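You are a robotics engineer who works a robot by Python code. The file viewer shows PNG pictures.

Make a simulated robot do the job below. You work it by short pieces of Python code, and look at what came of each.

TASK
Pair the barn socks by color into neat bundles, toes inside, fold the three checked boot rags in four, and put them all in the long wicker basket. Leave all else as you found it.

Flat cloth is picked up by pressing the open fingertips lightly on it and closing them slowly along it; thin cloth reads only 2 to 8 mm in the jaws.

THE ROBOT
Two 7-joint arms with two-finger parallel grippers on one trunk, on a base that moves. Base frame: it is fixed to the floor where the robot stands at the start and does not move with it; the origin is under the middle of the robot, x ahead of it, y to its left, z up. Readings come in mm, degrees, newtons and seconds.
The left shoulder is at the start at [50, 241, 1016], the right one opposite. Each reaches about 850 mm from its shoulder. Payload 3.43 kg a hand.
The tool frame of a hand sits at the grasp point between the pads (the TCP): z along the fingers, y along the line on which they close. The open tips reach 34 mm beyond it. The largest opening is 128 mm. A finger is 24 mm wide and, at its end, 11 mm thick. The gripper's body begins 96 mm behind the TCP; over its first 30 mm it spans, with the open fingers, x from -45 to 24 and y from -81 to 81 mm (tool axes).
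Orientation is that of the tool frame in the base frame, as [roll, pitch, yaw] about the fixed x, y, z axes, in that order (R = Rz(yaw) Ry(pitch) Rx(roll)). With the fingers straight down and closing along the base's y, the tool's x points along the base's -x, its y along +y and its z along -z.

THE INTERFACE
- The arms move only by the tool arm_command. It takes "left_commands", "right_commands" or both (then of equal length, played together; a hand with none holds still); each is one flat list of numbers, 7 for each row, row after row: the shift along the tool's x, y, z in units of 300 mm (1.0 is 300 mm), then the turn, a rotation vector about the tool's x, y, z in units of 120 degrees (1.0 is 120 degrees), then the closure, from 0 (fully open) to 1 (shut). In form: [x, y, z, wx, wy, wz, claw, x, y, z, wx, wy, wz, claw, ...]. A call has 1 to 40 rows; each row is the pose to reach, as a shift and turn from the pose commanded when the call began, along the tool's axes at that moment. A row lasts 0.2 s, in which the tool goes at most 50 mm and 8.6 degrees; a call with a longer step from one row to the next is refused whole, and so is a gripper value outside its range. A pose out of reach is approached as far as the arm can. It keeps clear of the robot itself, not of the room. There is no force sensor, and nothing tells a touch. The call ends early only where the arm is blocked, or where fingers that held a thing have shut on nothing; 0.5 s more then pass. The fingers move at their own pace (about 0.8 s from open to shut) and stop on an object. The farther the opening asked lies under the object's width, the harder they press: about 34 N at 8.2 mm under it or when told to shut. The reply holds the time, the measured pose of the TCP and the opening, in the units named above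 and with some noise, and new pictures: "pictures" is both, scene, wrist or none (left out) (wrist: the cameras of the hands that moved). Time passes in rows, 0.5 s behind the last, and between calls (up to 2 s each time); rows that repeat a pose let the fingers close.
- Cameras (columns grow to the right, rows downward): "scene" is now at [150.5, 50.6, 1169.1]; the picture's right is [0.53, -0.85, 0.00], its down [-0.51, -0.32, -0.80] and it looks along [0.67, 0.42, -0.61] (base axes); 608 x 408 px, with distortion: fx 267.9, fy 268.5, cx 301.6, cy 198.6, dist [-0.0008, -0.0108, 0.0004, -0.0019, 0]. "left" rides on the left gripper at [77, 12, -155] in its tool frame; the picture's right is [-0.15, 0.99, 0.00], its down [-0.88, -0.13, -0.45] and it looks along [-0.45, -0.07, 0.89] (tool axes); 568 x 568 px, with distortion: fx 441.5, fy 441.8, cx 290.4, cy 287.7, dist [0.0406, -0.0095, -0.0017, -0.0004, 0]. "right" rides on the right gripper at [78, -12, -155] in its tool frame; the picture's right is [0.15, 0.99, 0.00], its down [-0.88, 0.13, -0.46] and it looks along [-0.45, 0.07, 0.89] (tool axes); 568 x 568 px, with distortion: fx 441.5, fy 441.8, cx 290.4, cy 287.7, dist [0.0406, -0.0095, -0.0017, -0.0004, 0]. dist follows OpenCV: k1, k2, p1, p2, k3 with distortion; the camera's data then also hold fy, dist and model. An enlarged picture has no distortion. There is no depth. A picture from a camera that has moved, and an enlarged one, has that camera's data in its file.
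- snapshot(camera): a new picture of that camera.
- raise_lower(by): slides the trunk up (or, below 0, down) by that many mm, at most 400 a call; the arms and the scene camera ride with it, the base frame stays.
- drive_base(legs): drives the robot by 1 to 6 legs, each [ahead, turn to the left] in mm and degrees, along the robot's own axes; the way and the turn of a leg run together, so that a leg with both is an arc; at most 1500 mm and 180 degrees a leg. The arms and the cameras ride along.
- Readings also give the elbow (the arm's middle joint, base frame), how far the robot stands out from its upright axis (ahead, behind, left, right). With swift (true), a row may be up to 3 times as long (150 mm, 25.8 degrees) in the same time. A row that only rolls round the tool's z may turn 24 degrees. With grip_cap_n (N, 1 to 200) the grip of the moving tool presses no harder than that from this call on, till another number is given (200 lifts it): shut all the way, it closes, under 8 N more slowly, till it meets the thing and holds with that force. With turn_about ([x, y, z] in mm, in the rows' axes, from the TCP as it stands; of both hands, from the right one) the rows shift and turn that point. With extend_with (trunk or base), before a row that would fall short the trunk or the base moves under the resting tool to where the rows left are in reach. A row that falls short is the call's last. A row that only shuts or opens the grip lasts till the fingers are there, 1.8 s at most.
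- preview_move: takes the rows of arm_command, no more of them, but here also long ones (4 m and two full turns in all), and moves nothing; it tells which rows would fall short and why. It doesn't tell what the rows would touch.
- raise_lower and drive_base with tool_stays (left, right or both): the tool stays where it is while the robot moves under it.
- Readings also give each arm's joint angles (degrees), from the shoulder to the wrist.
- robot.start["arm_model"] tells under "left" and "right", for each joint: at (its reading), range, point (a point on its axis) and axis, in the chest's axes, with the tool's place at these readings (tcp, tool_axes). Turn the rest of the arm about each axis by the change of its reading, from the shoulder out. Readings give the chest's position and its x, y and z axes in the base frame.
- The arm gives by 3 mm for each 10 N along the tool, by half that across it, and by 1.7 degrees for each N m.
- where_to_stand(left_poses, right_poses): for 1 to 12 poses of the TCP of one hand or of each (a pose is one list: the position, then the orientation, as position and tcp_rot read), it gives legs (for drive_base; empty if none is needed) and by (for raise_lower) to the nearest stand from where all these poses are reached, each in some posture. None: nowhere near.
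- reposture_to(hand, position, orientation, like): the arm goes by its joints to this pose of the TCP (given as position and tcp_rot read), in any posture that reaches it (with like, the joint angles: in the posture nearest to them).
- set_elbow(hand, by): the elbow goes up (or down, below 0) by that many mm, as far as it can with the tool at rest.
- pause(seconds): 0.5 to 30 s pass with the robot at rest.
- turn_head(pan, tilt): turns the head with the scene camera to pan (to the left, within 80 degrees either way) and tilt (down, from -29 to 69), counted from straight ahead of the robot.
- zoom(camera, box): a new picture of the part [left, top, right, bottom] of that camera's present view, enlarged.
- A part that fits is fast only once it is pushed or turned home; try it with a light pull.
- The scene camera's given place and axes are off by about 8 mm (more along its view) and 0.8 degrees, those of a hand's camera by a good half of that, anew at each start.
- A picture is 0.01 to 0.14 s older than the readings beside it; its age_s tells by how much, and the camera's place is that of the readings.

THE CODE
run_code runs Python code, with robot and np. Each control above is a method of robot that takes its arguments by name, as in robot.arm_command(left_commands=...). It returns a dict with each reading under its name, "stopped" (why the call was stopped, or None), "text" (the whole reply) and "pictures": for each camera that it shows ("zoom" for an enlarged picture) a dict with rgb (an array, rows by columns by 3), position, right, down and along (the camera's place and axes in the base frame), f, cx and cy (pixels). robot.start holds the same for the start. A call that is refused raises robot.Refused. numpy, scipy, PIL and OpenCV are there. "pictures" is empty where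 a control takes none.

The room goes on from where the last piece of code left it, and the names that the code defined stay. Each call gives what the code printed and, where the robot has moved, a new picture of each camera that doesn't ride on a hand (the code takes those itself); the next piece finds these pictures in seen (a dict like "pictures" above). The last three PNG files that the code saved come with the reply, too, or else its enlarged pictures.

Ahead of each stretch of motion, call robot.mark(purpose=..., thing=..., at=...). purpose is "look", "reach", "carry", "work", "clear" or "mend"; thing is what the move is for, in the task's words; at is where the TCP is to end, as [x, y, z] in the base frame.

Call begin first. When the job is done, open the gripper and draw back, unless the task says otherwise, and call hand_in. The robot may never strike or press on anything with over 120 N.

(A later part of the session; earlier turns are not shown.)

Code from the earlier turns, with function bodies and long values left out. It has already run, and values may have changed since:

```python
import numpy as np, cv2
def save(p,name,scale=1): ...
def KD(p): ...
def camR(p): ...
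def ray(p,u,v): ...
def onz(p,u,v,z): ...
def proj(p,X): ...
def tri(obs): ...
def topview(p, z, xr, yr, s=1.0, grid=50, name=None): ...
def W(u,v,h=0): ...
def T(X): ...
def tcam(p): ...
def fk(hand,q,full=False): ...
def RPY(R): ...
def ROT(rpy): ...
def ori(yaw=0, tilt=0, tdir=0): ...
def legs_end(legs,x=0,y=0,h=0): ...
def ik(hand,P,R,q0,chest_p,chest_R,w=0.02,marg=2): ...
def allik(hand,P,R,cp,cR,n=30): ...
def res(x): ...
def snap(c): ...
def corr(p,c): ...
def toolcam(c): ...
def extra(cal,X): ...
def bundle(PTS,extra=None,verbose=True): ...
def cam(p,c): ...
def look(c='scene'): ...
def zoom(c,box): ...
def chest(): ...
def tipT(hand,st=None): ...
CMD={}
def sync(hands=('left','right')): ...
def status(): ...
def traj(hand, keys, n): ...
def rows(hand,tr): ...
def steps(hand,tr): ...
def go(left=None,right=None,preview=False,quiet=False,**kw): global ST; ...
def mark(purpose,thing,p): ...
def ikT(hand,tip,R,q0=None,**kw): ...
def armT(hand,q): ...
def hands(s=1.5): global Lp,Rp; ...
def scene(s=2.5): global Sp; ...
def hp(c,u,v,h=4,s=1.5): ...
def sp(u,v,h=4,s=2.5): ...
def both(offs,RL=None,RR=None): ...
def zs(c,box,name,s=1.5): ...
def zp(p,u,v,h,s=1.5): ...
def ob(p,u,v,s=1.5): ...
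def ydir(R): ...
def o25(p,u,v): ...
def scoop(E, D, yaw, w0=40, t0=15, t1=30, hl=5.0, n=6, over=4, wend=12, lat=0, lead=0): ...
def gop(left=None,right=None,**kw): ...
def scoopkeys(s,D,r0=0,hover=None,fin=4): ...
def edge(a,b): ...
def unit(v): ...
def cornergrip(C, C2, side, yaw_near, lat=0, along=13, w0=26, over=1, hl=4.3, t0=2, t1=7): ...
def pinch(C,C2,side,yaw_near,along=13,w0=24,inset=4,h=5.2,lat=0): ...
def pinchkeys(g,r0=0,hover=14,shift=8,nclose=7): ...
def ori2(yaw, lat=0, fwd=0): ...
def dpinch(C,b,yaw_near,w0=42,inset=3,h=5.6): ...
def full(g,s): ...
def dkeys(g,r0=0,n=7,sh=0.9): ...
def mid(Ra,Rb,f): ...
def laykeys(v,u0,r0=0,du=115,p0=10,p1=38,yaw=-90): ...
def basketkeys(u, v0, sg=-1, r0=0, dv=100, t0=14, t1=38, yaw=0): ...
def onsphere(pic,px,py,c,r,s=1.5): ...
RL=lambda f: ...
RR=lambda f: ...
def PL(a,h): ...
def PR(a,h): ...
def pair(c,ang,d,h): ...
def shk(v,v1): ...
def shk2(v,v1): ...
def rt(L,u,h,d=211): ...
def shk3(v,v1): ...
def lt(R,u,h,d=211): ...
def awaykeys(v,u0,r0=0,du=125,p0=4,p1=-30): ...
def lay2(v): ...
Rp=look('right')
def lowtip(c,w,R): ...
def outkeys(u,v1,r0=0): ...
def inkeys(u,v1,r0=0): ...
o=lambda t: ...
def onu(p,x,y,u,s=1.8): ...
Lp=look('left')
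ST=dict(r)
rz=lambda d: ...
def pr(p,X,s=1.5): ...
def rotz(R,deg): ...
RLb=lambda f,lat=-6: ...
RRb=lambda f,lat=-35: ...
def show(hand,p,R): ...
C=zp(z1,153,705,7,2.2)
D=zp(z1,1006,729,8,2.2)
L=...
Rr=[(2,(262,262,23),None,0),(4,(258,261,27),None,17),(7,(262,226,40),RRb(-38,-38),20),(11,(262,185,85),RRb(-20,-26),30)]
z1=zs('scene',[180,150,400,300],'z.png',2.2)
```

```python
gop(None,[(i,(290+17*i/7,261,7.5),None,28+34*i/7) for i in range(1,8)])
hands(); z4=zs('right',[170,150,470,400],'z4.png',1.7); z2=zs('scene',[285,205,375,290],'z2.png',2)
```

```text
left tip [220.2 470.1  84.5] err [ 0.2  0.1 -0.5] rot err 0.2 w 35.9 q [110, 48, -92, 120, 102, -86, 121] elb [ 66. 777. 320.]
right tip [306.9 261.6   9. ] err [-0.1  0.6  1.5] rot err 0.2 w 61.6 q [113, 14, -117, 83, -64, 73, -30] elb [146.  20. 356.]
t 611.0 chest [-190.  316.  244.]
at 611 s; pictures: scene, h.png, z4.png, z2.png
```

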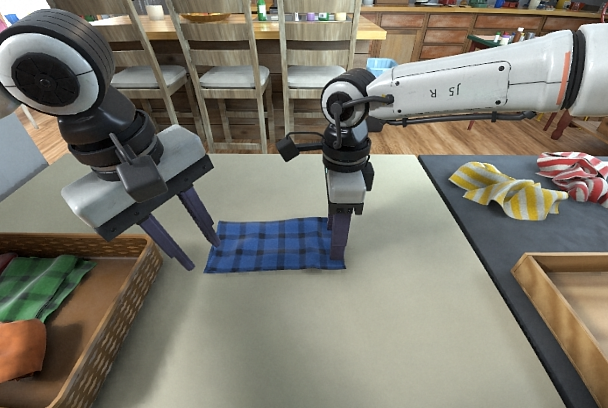

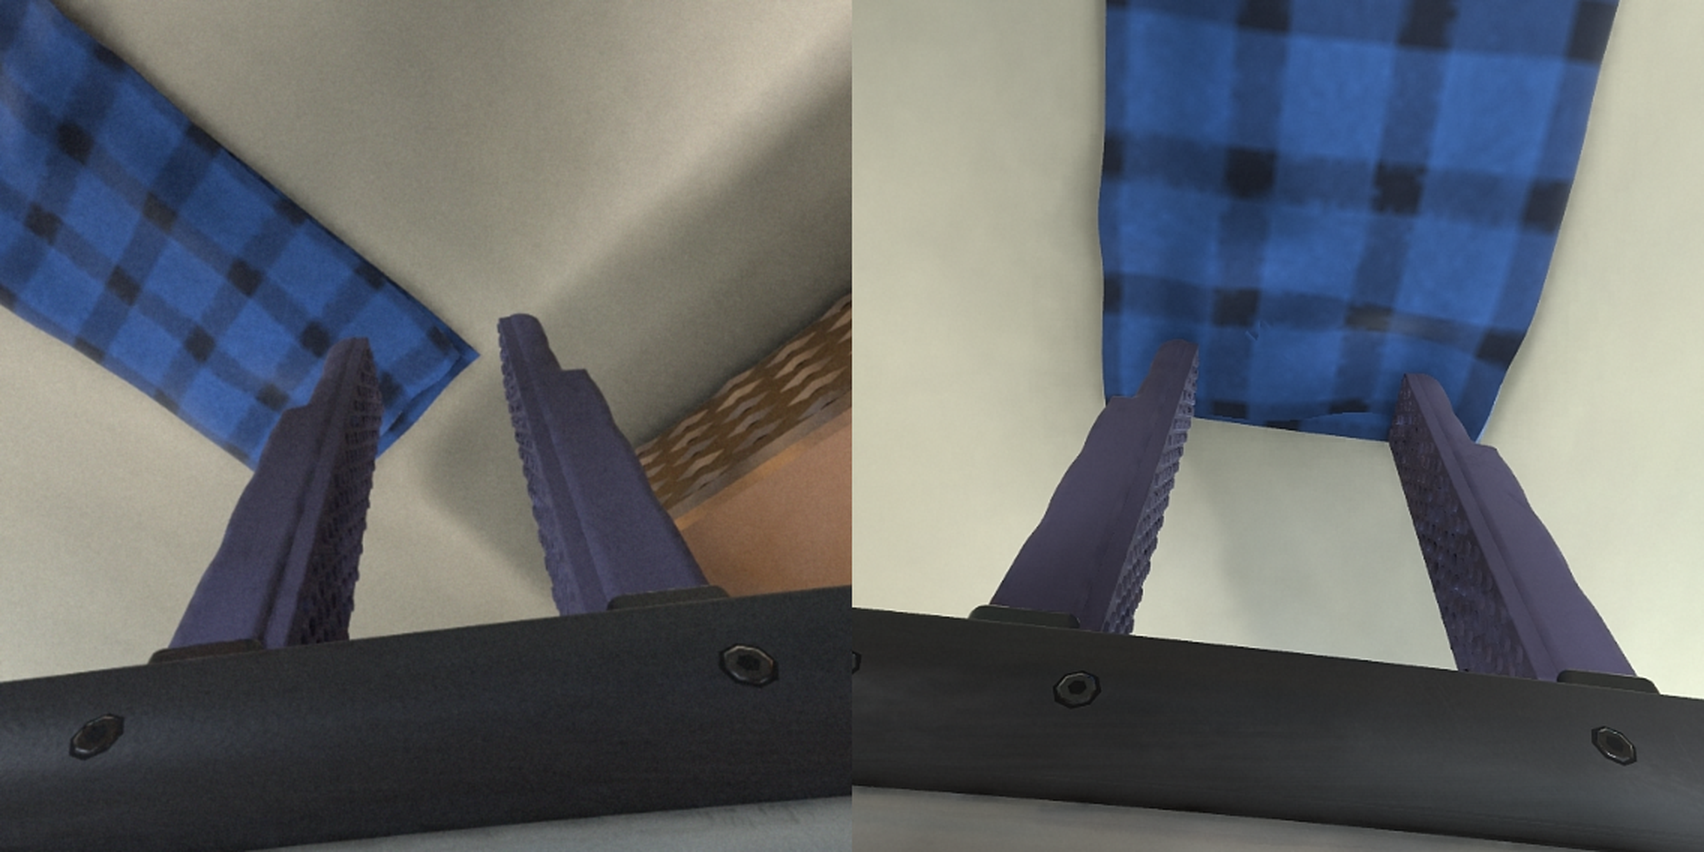

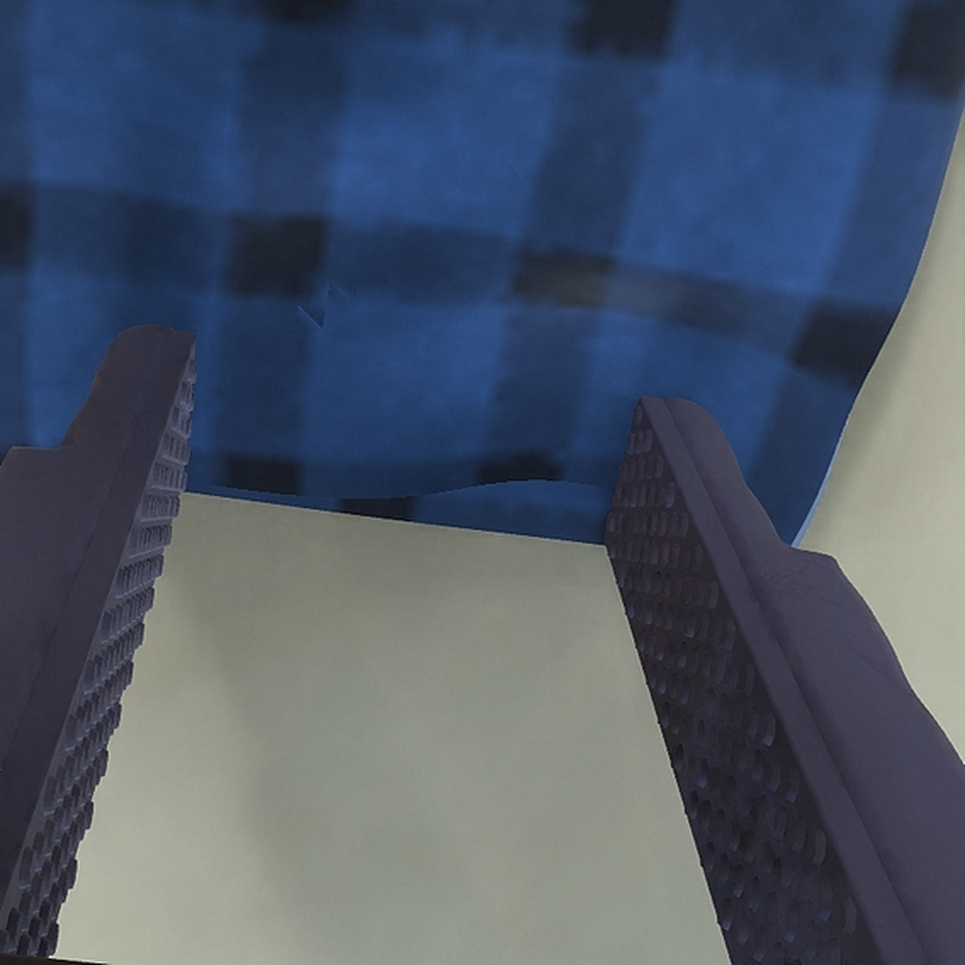

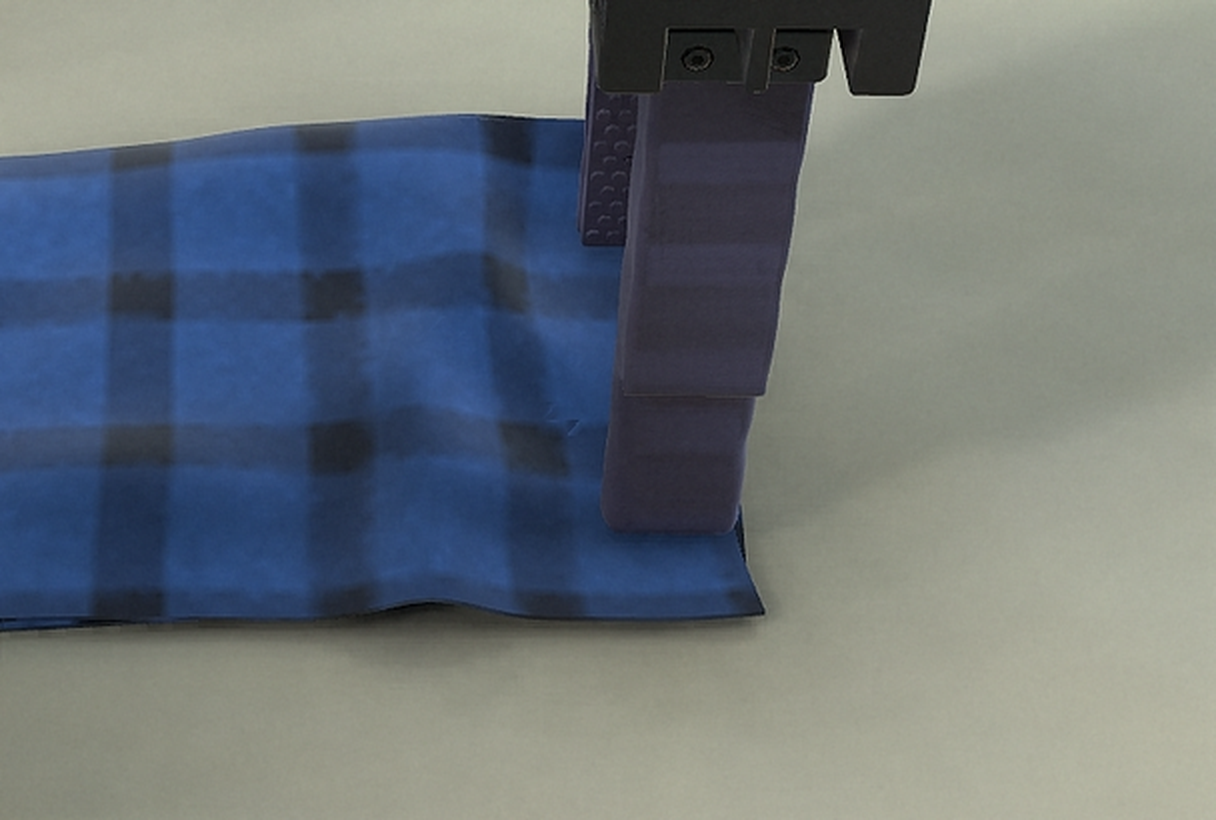

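```python
mark('reach','blue boot rag',(307,370,7))
gop([(4,(240,455,90),mid(CMD['left'][1],ori(1),0.3),44),(8,(285,405,80),mid(CMD['left'][1],ori(1),0.7),52),(12,(307,370,42),ori(1),56)],
    [(1,(307,261,14),None,62),(3,(303,250,48),None,58),(7,(268,165,105),ori2(-85,0,7),44),(11,(240,110,120),ori2(-80,0,12),36)])
hands(); z1=zs('scene',[180,175,380,300],'z.png',2.2)
```

```text
left tip [307.9 370.7  41.1] err [ 0.9  0.7 -0.9] rot err 0.3 w 55.9 q [101, 17, -94, 81, 101, -91, 64] elb [155. 629. 302.]
right tip [240.  110.1 119.9] err [-0.   0.1 -0.1] rot err 0.3 w 35.6 q [136, 48, -118, 117, -70, 80, -38] elb [  22. -142.  397.]
t 614.1 chest [-190.  316.  245.]
at 614 s; pictures: scene, h.png, z.png
```

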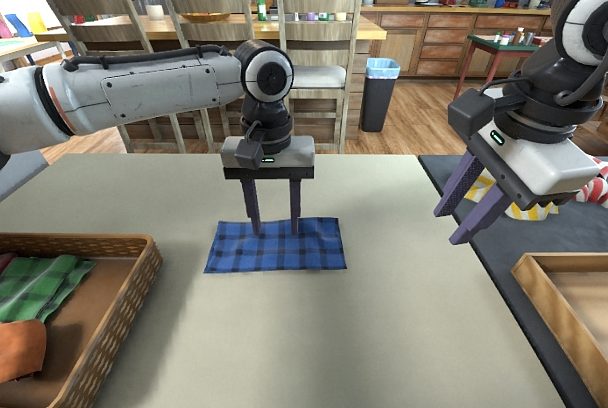

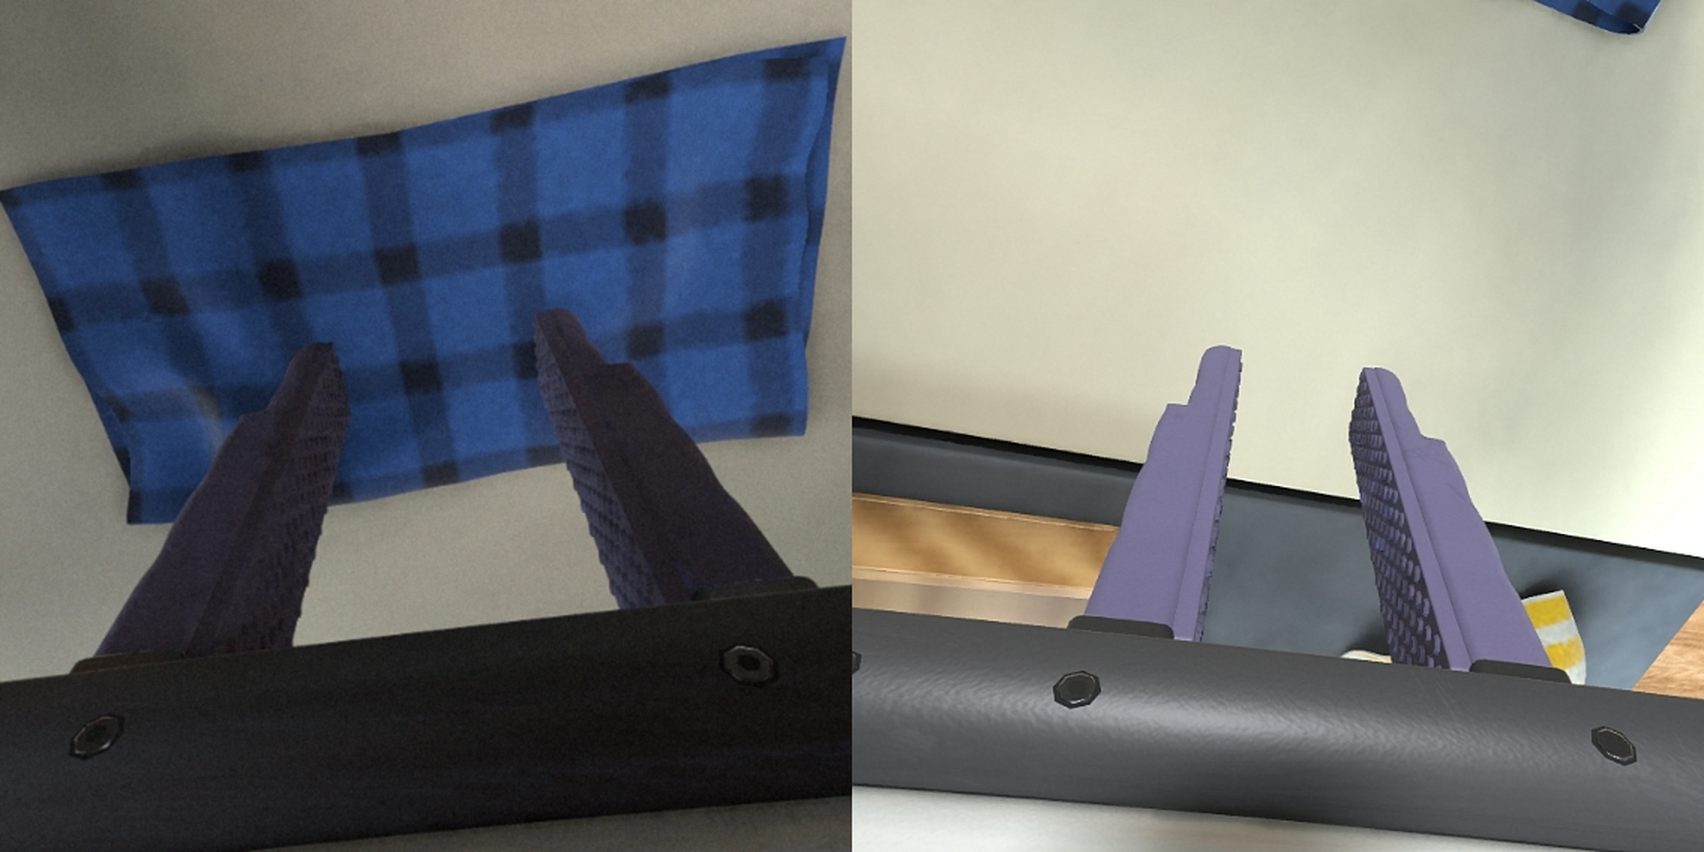

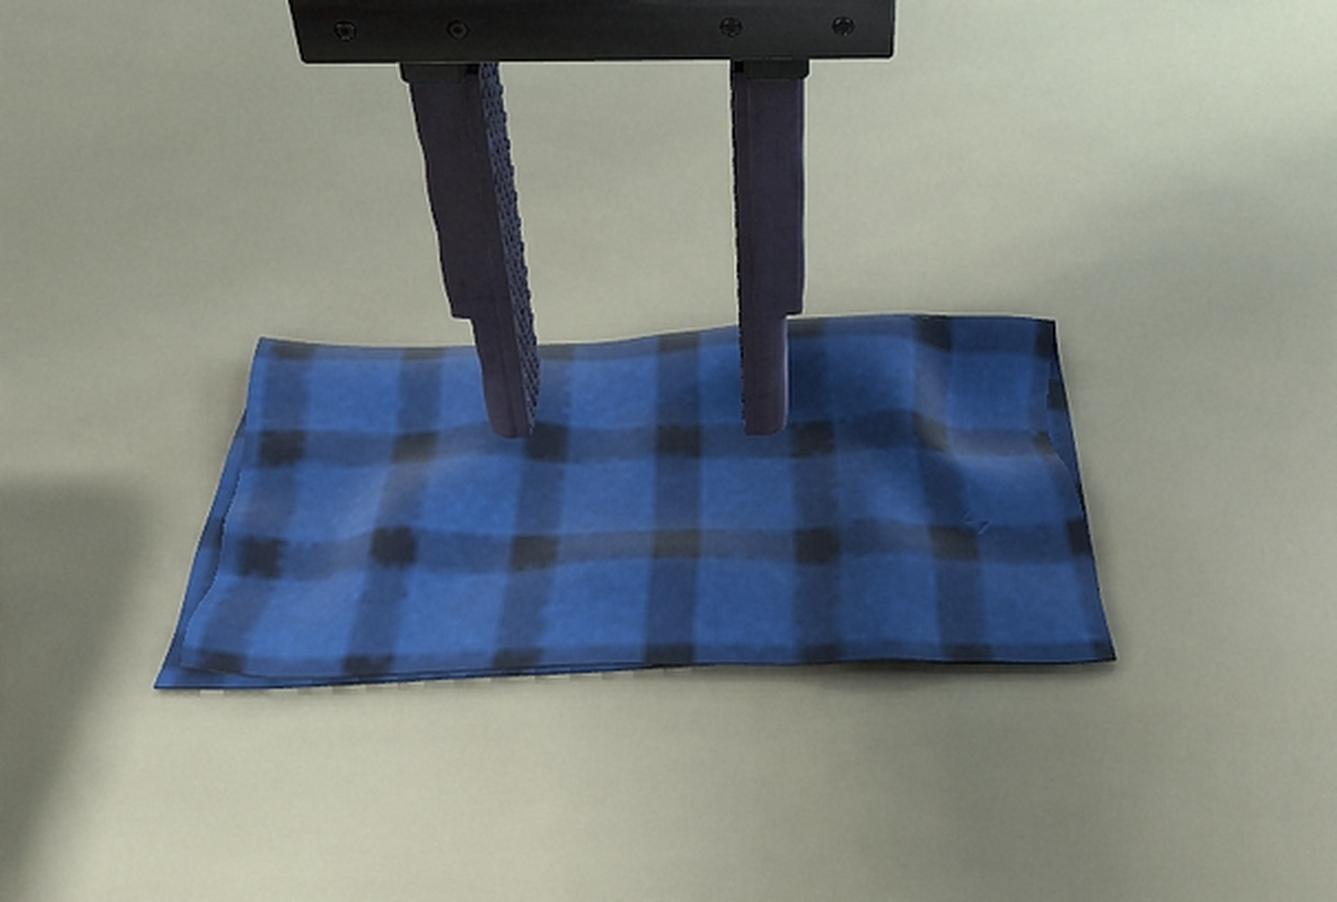

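```python
cs=[hp('left',-3,190,9),hp('left',128,523,14),hp('left',805,435,14),hp('left',846,37,7)]
cs2=[zp(z1,1116,659,9,2.2),zp(z1,1056,321,14,2.2),zp(z1,259,337,14,2.2),zp(z1,154,687,7,2.2)]
M=np.mean(cs,0); print(cs,cs2,M,np.mean(cs2,0))
e=cs[2]+cs[3]-cs[0]-cs[1]; yw=np.degrees(np.arctan2(-e[0],e[1])); print(yw)
Mp=np.array([M[0],M[1]-0.5])
gop([(3,(*Mp,13),ori(yw),56),(4,(*Mp,6.6),None,56),(5,None,None,56),(10,None,None,32)])
hands(); z1=zs('scene',[180,175,380,300],'z.png',2.2)
```

```text
[array([250. , 246.6,   9. ]), array([366.6, 247.5,  14. ]), array([360.3, 492.5,  14. ]), array([241. , 490.4,   7. ])] [array([247.2, 244.5,   9. ]), array([367.5, 248.7,  14. ]), array([359.3, 491.9,  14. ]), array([238.7, 490.3,   7. ])] [304.48 369.25  11.  ] [303.18 368.85  11.  ]
1.7928381752338323
left tip [305.5 369.    8.8] err [1.  0.2 2.2] rot err 0.4 w 31.5 q [98, 17, -95, 83, 98, -88, 66] elb [158. 633. 285.]
right tip [239.7 110.2 120.1] err [-0.3  0.2  0.1] rot err 0.2 w 35.6 q [136, 48, -118, 117, -70, 80, -38] elb [  22. -142.  397.]
t 616.9 chest [-190.  316.  245.]
at 617 s; pictures: scene, h.png, z.png
```

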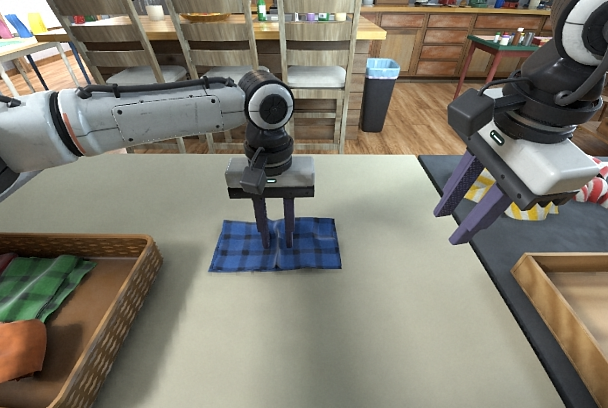

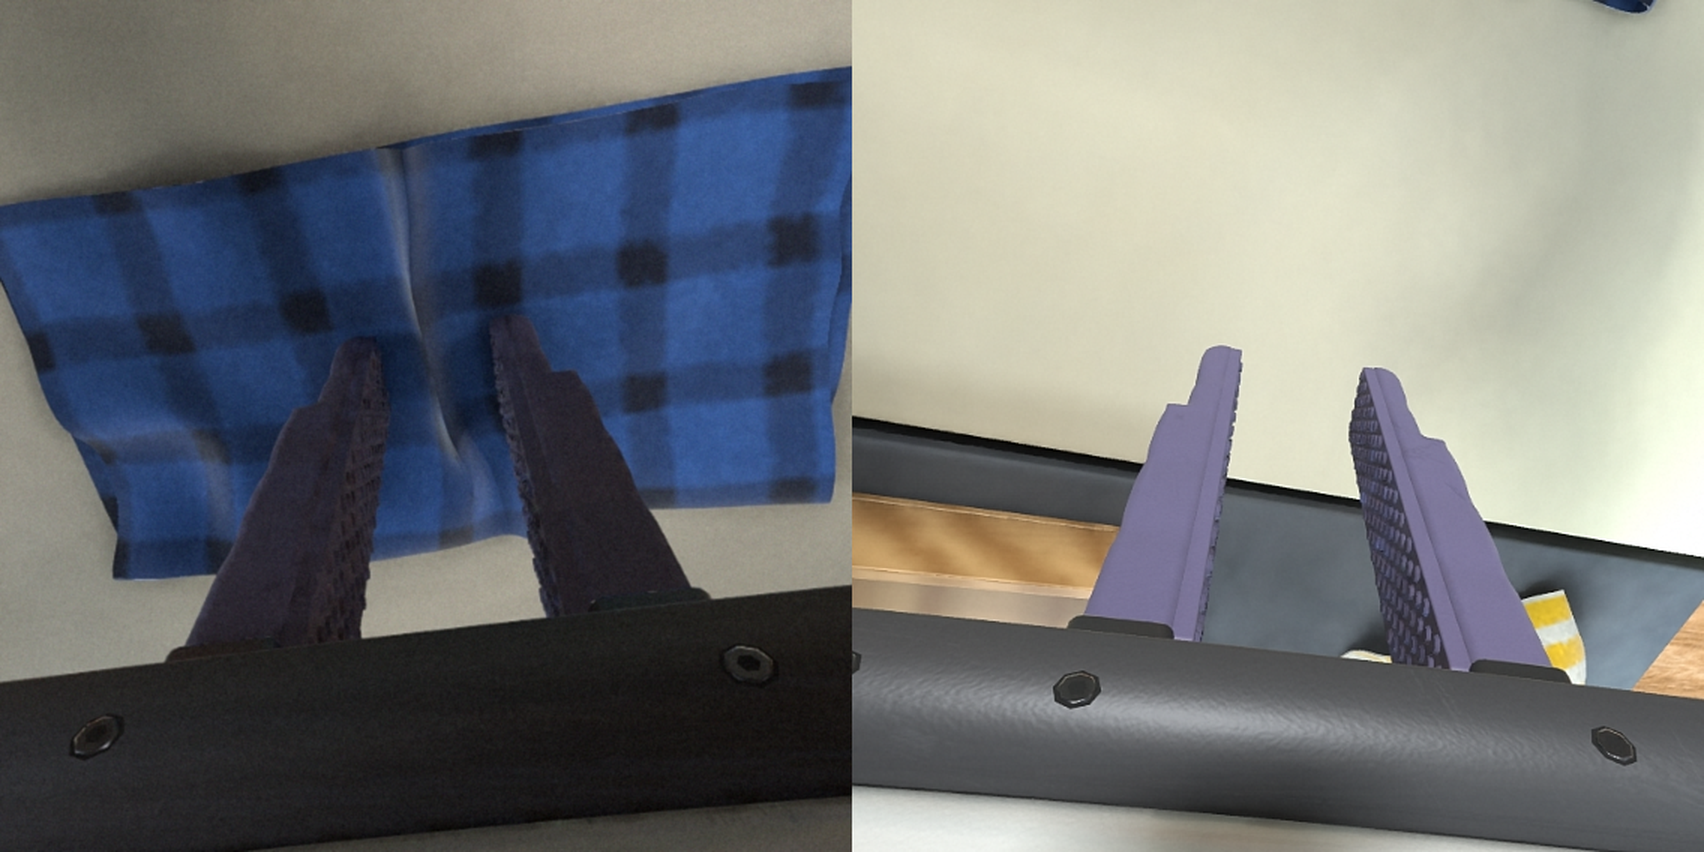

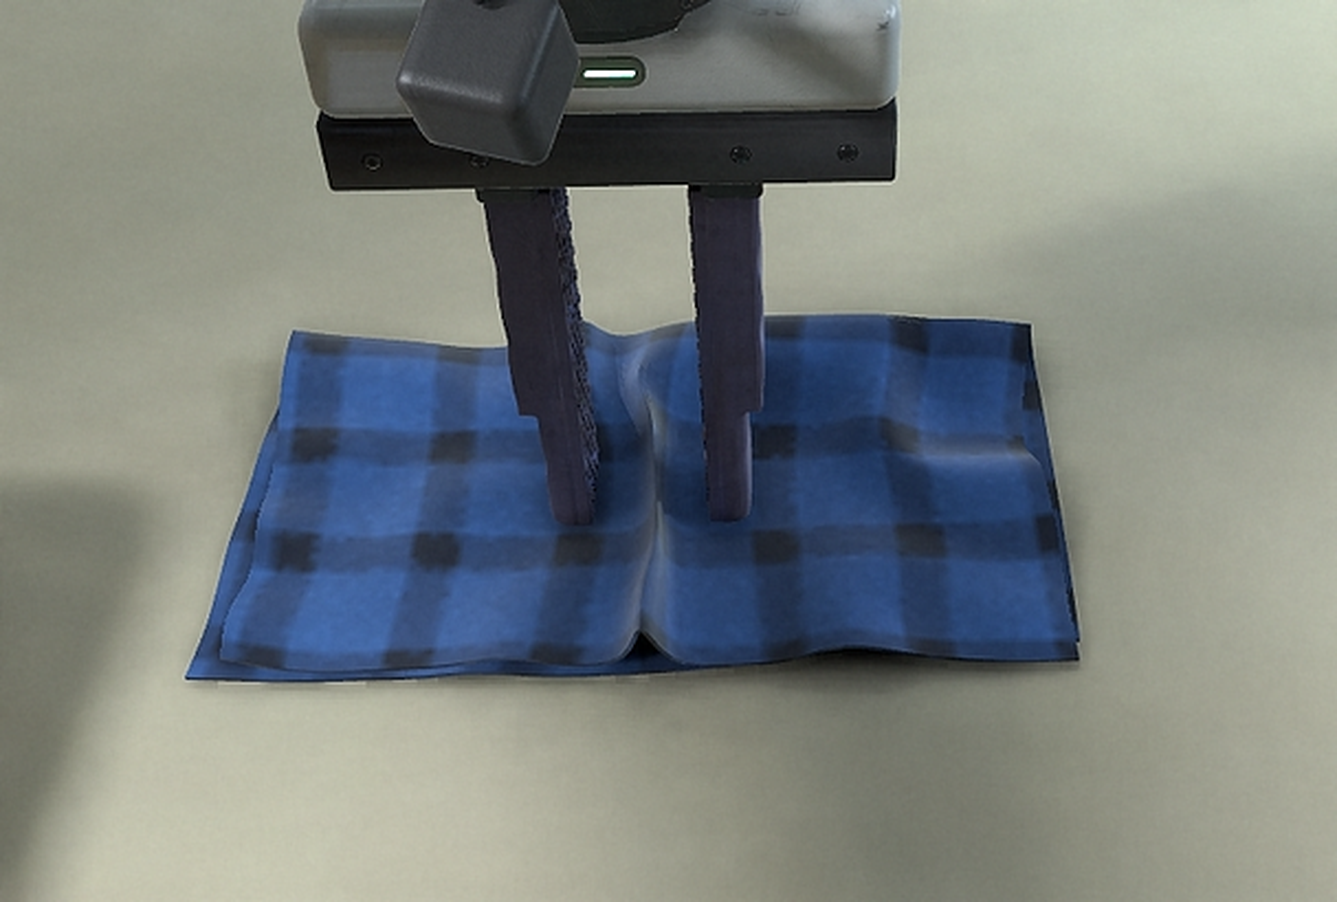

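```python
z2=zs('scene',[248,235,312,278],'z2.png',2); z5=zs('left',[180,50,400,270],'z5.png',1.5)
print([zp(z1,*p,2.2) for p in [(1080,660,7),(1080,640,11),(1031,324,14),(293,330,14),(186,680,7),(222,661,10)]])
print('ridge',tri([ob(Lp,403,148),ob(z1,641,628,2.2)]))
```

```text
[array([248.3, 253.3,   7. ]), array([251.5, 253.3,  11. ]), array([366.3, 256.3,  14. ]), array([362.6, 482.3,  14. ]), array([240.8, 482.8,   7. ]), array([244.5, 473.9,  10. ])]
ridge (array([247. , 366.6,  20.9]), [0.8, 0.8])
at 617 s; pictures: z2.png, z5.png
```

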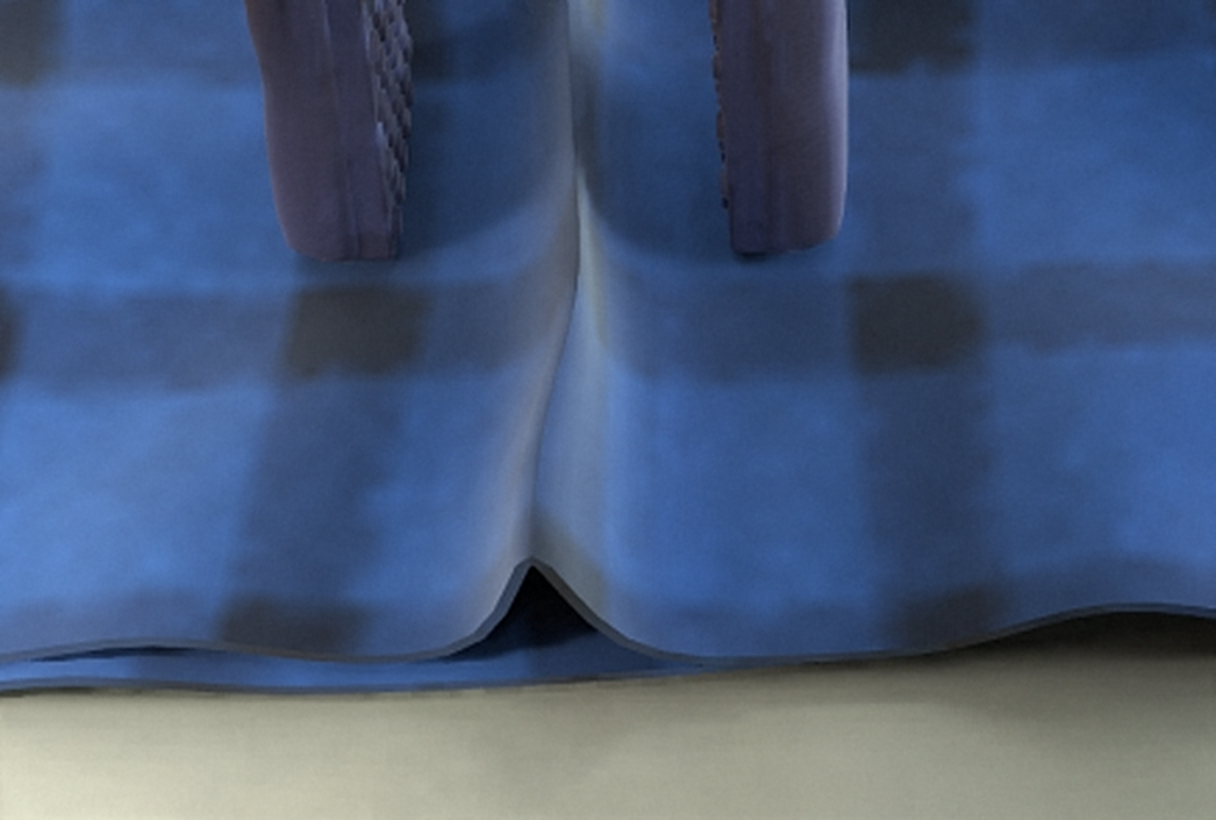

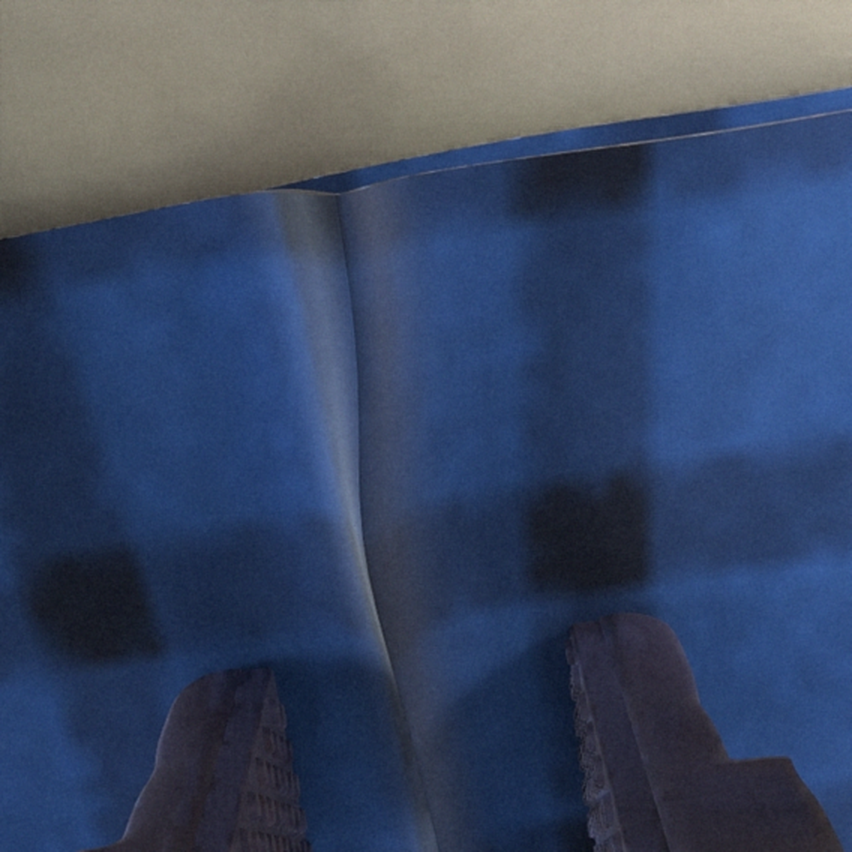

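```python
gop([(4,None,None,14),(5,None,None,0),(6,None,None,0)],quiet=True); print(ST['left_width'])
hands(); z1=zs('scene',[180,175,380,300],'z.png',2.2)
```

```text
2.1
at 620 s; pictures: scene, h.png, z.png
```

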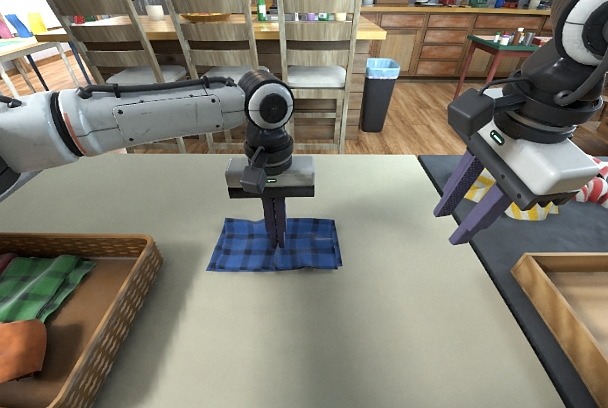

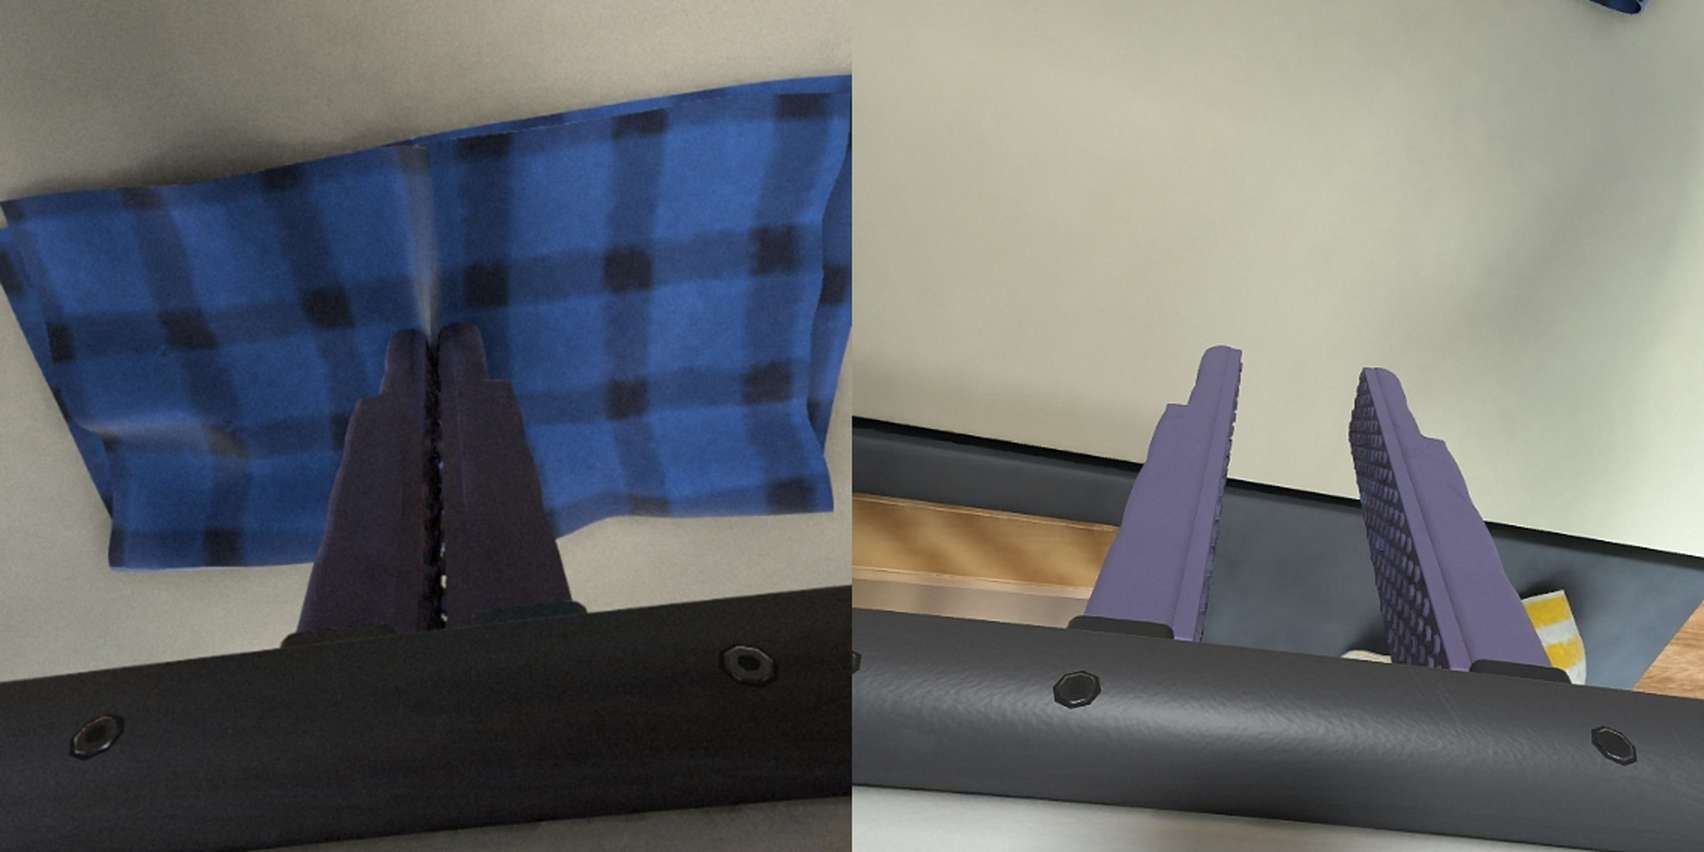

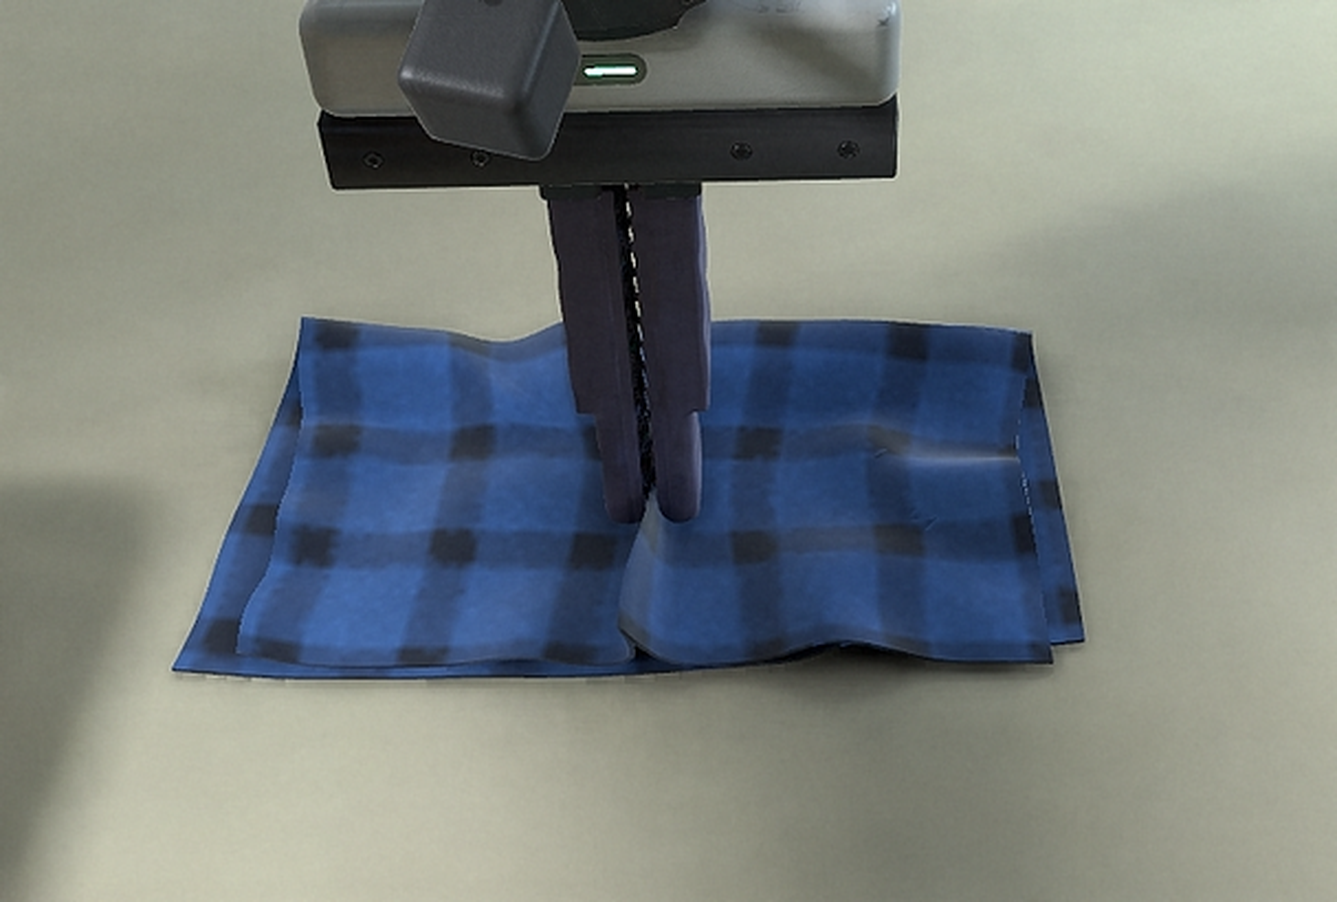

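```python
mark('mend','blue boot rag',(Mp[0],Mp[1],7))
gop([(1,(*Mp,7),None,10),(6,None,None,38),(7,(*Mp,13),None,42),(9,(*Mp,15),None,90),(10,(*Mp,12),None,102),(11,(*Mp,6.2),None,102),(12,None,None,102),(18,None,None,72)])
hands(); z1=zs('scene',[180,175,380,300],'z.png',2.2)
```

```text
left tip [305.8 369.1   8.8] err [1.3 0.4 2.6] rot err 0.4 w 71.6 q [99, 17, -96, 82, 99, -87, 66] elb [157. 632. 288.]
right tip [239.8 110.2 120. ] err [-0.2  0.2 -0. ] rot err 0.2 w 35.6 q [136, 48, -117, 117, -70, 80, -38] elb [  22. -142.  397.]
t 626.5 chest [-190.  316.  244.]
at 627 s; pictures: scene, h.png, z.png
```

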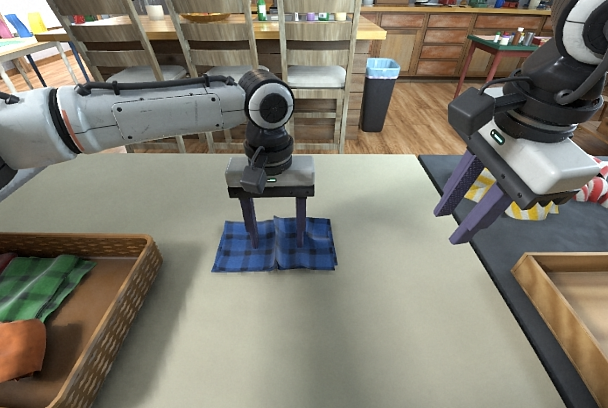

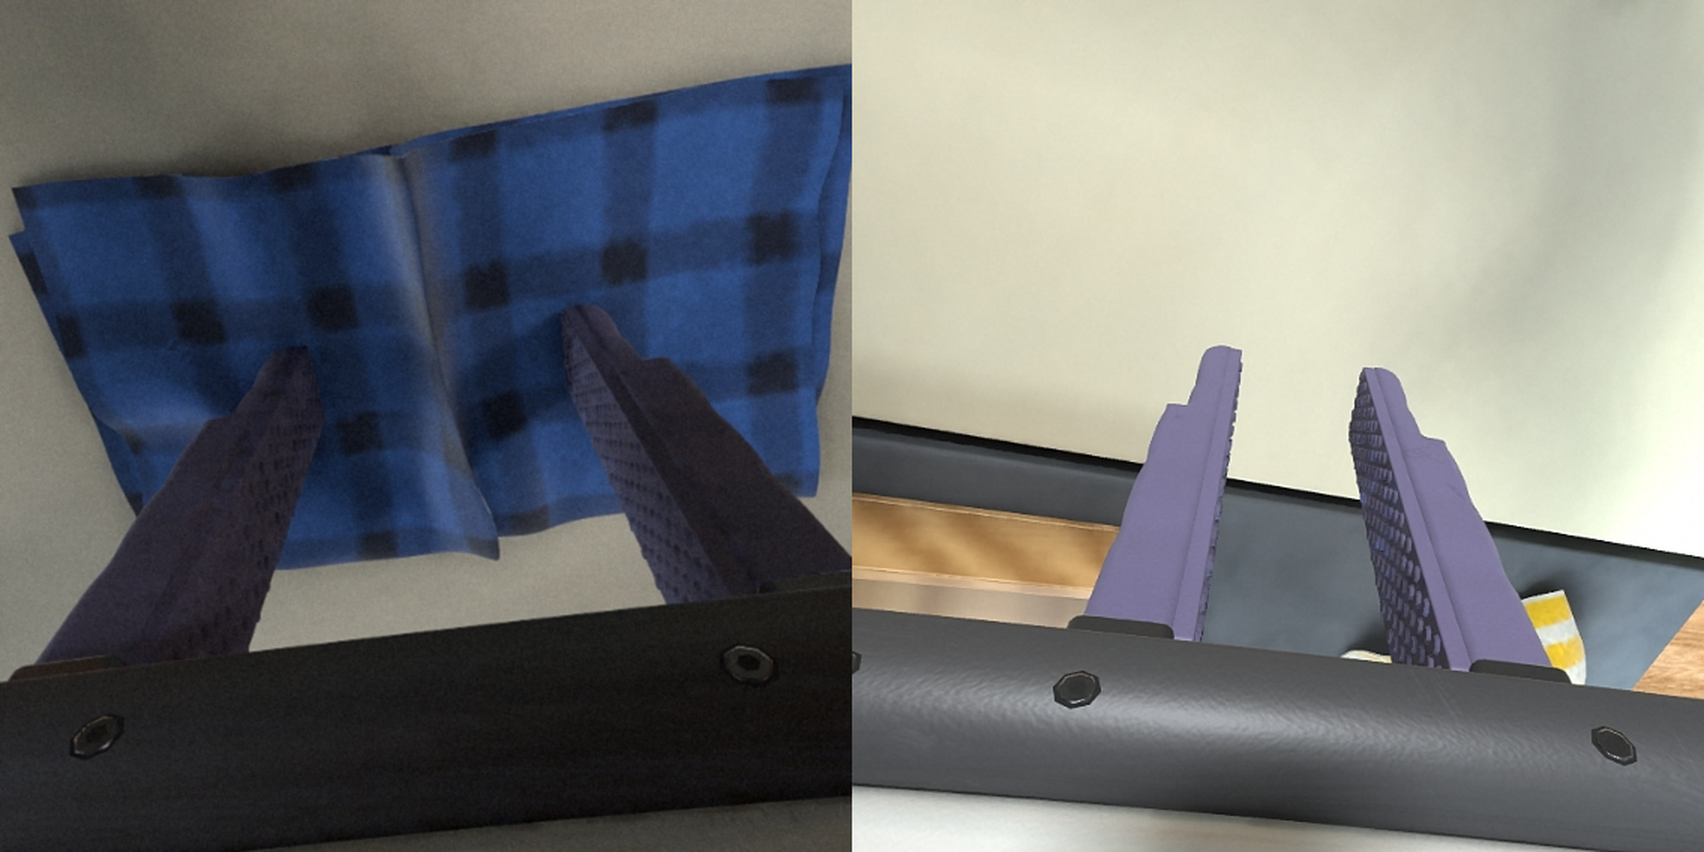

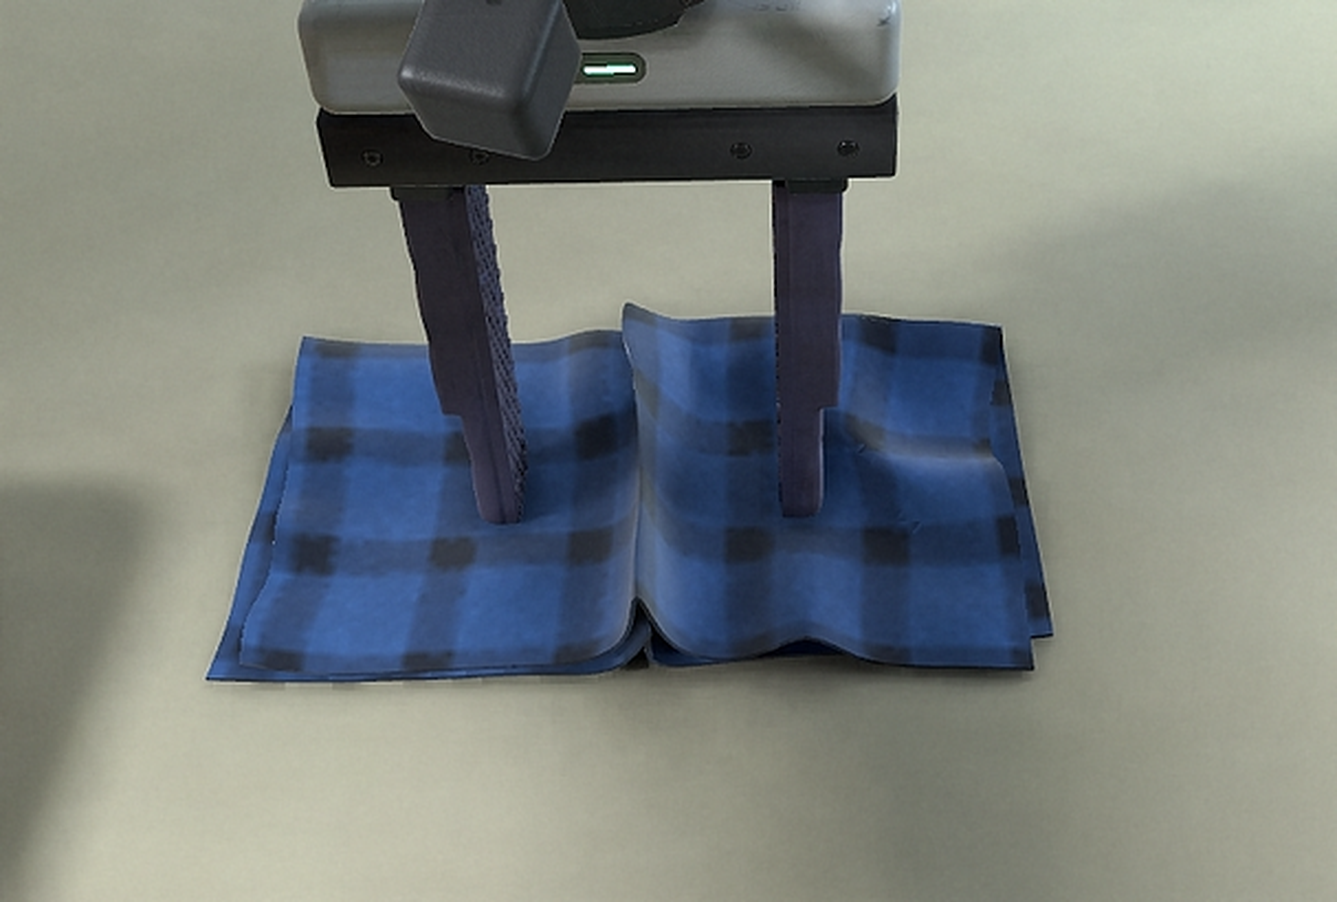

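```python
mark('work','blue boot rag',(Mp[0],Mp[1],7))
gop([(10,None,None,20)])
hands(); z1=zs('scene',[200,175,360,290],'z.png',2.2)
```

```text
left tip [305.7 369.1   8.8] err [1.2 0.3 2.6] rot err 0.4 w 19.2 q [99, 17, -96, 82, 99, -88, 66] elb [158. 632. 287.]
right tip [239.7 110.3 120.1] err [-0.3  0.3  0.1] rot err 0.3 w 35.6 q [136, 48, -117, 117, -70, 80, -38] elb [  22. -142.  397.]
t 630.9 chest [-190.  317.  244.]
at 631 s; pictures: scene, h.png, z.png
```

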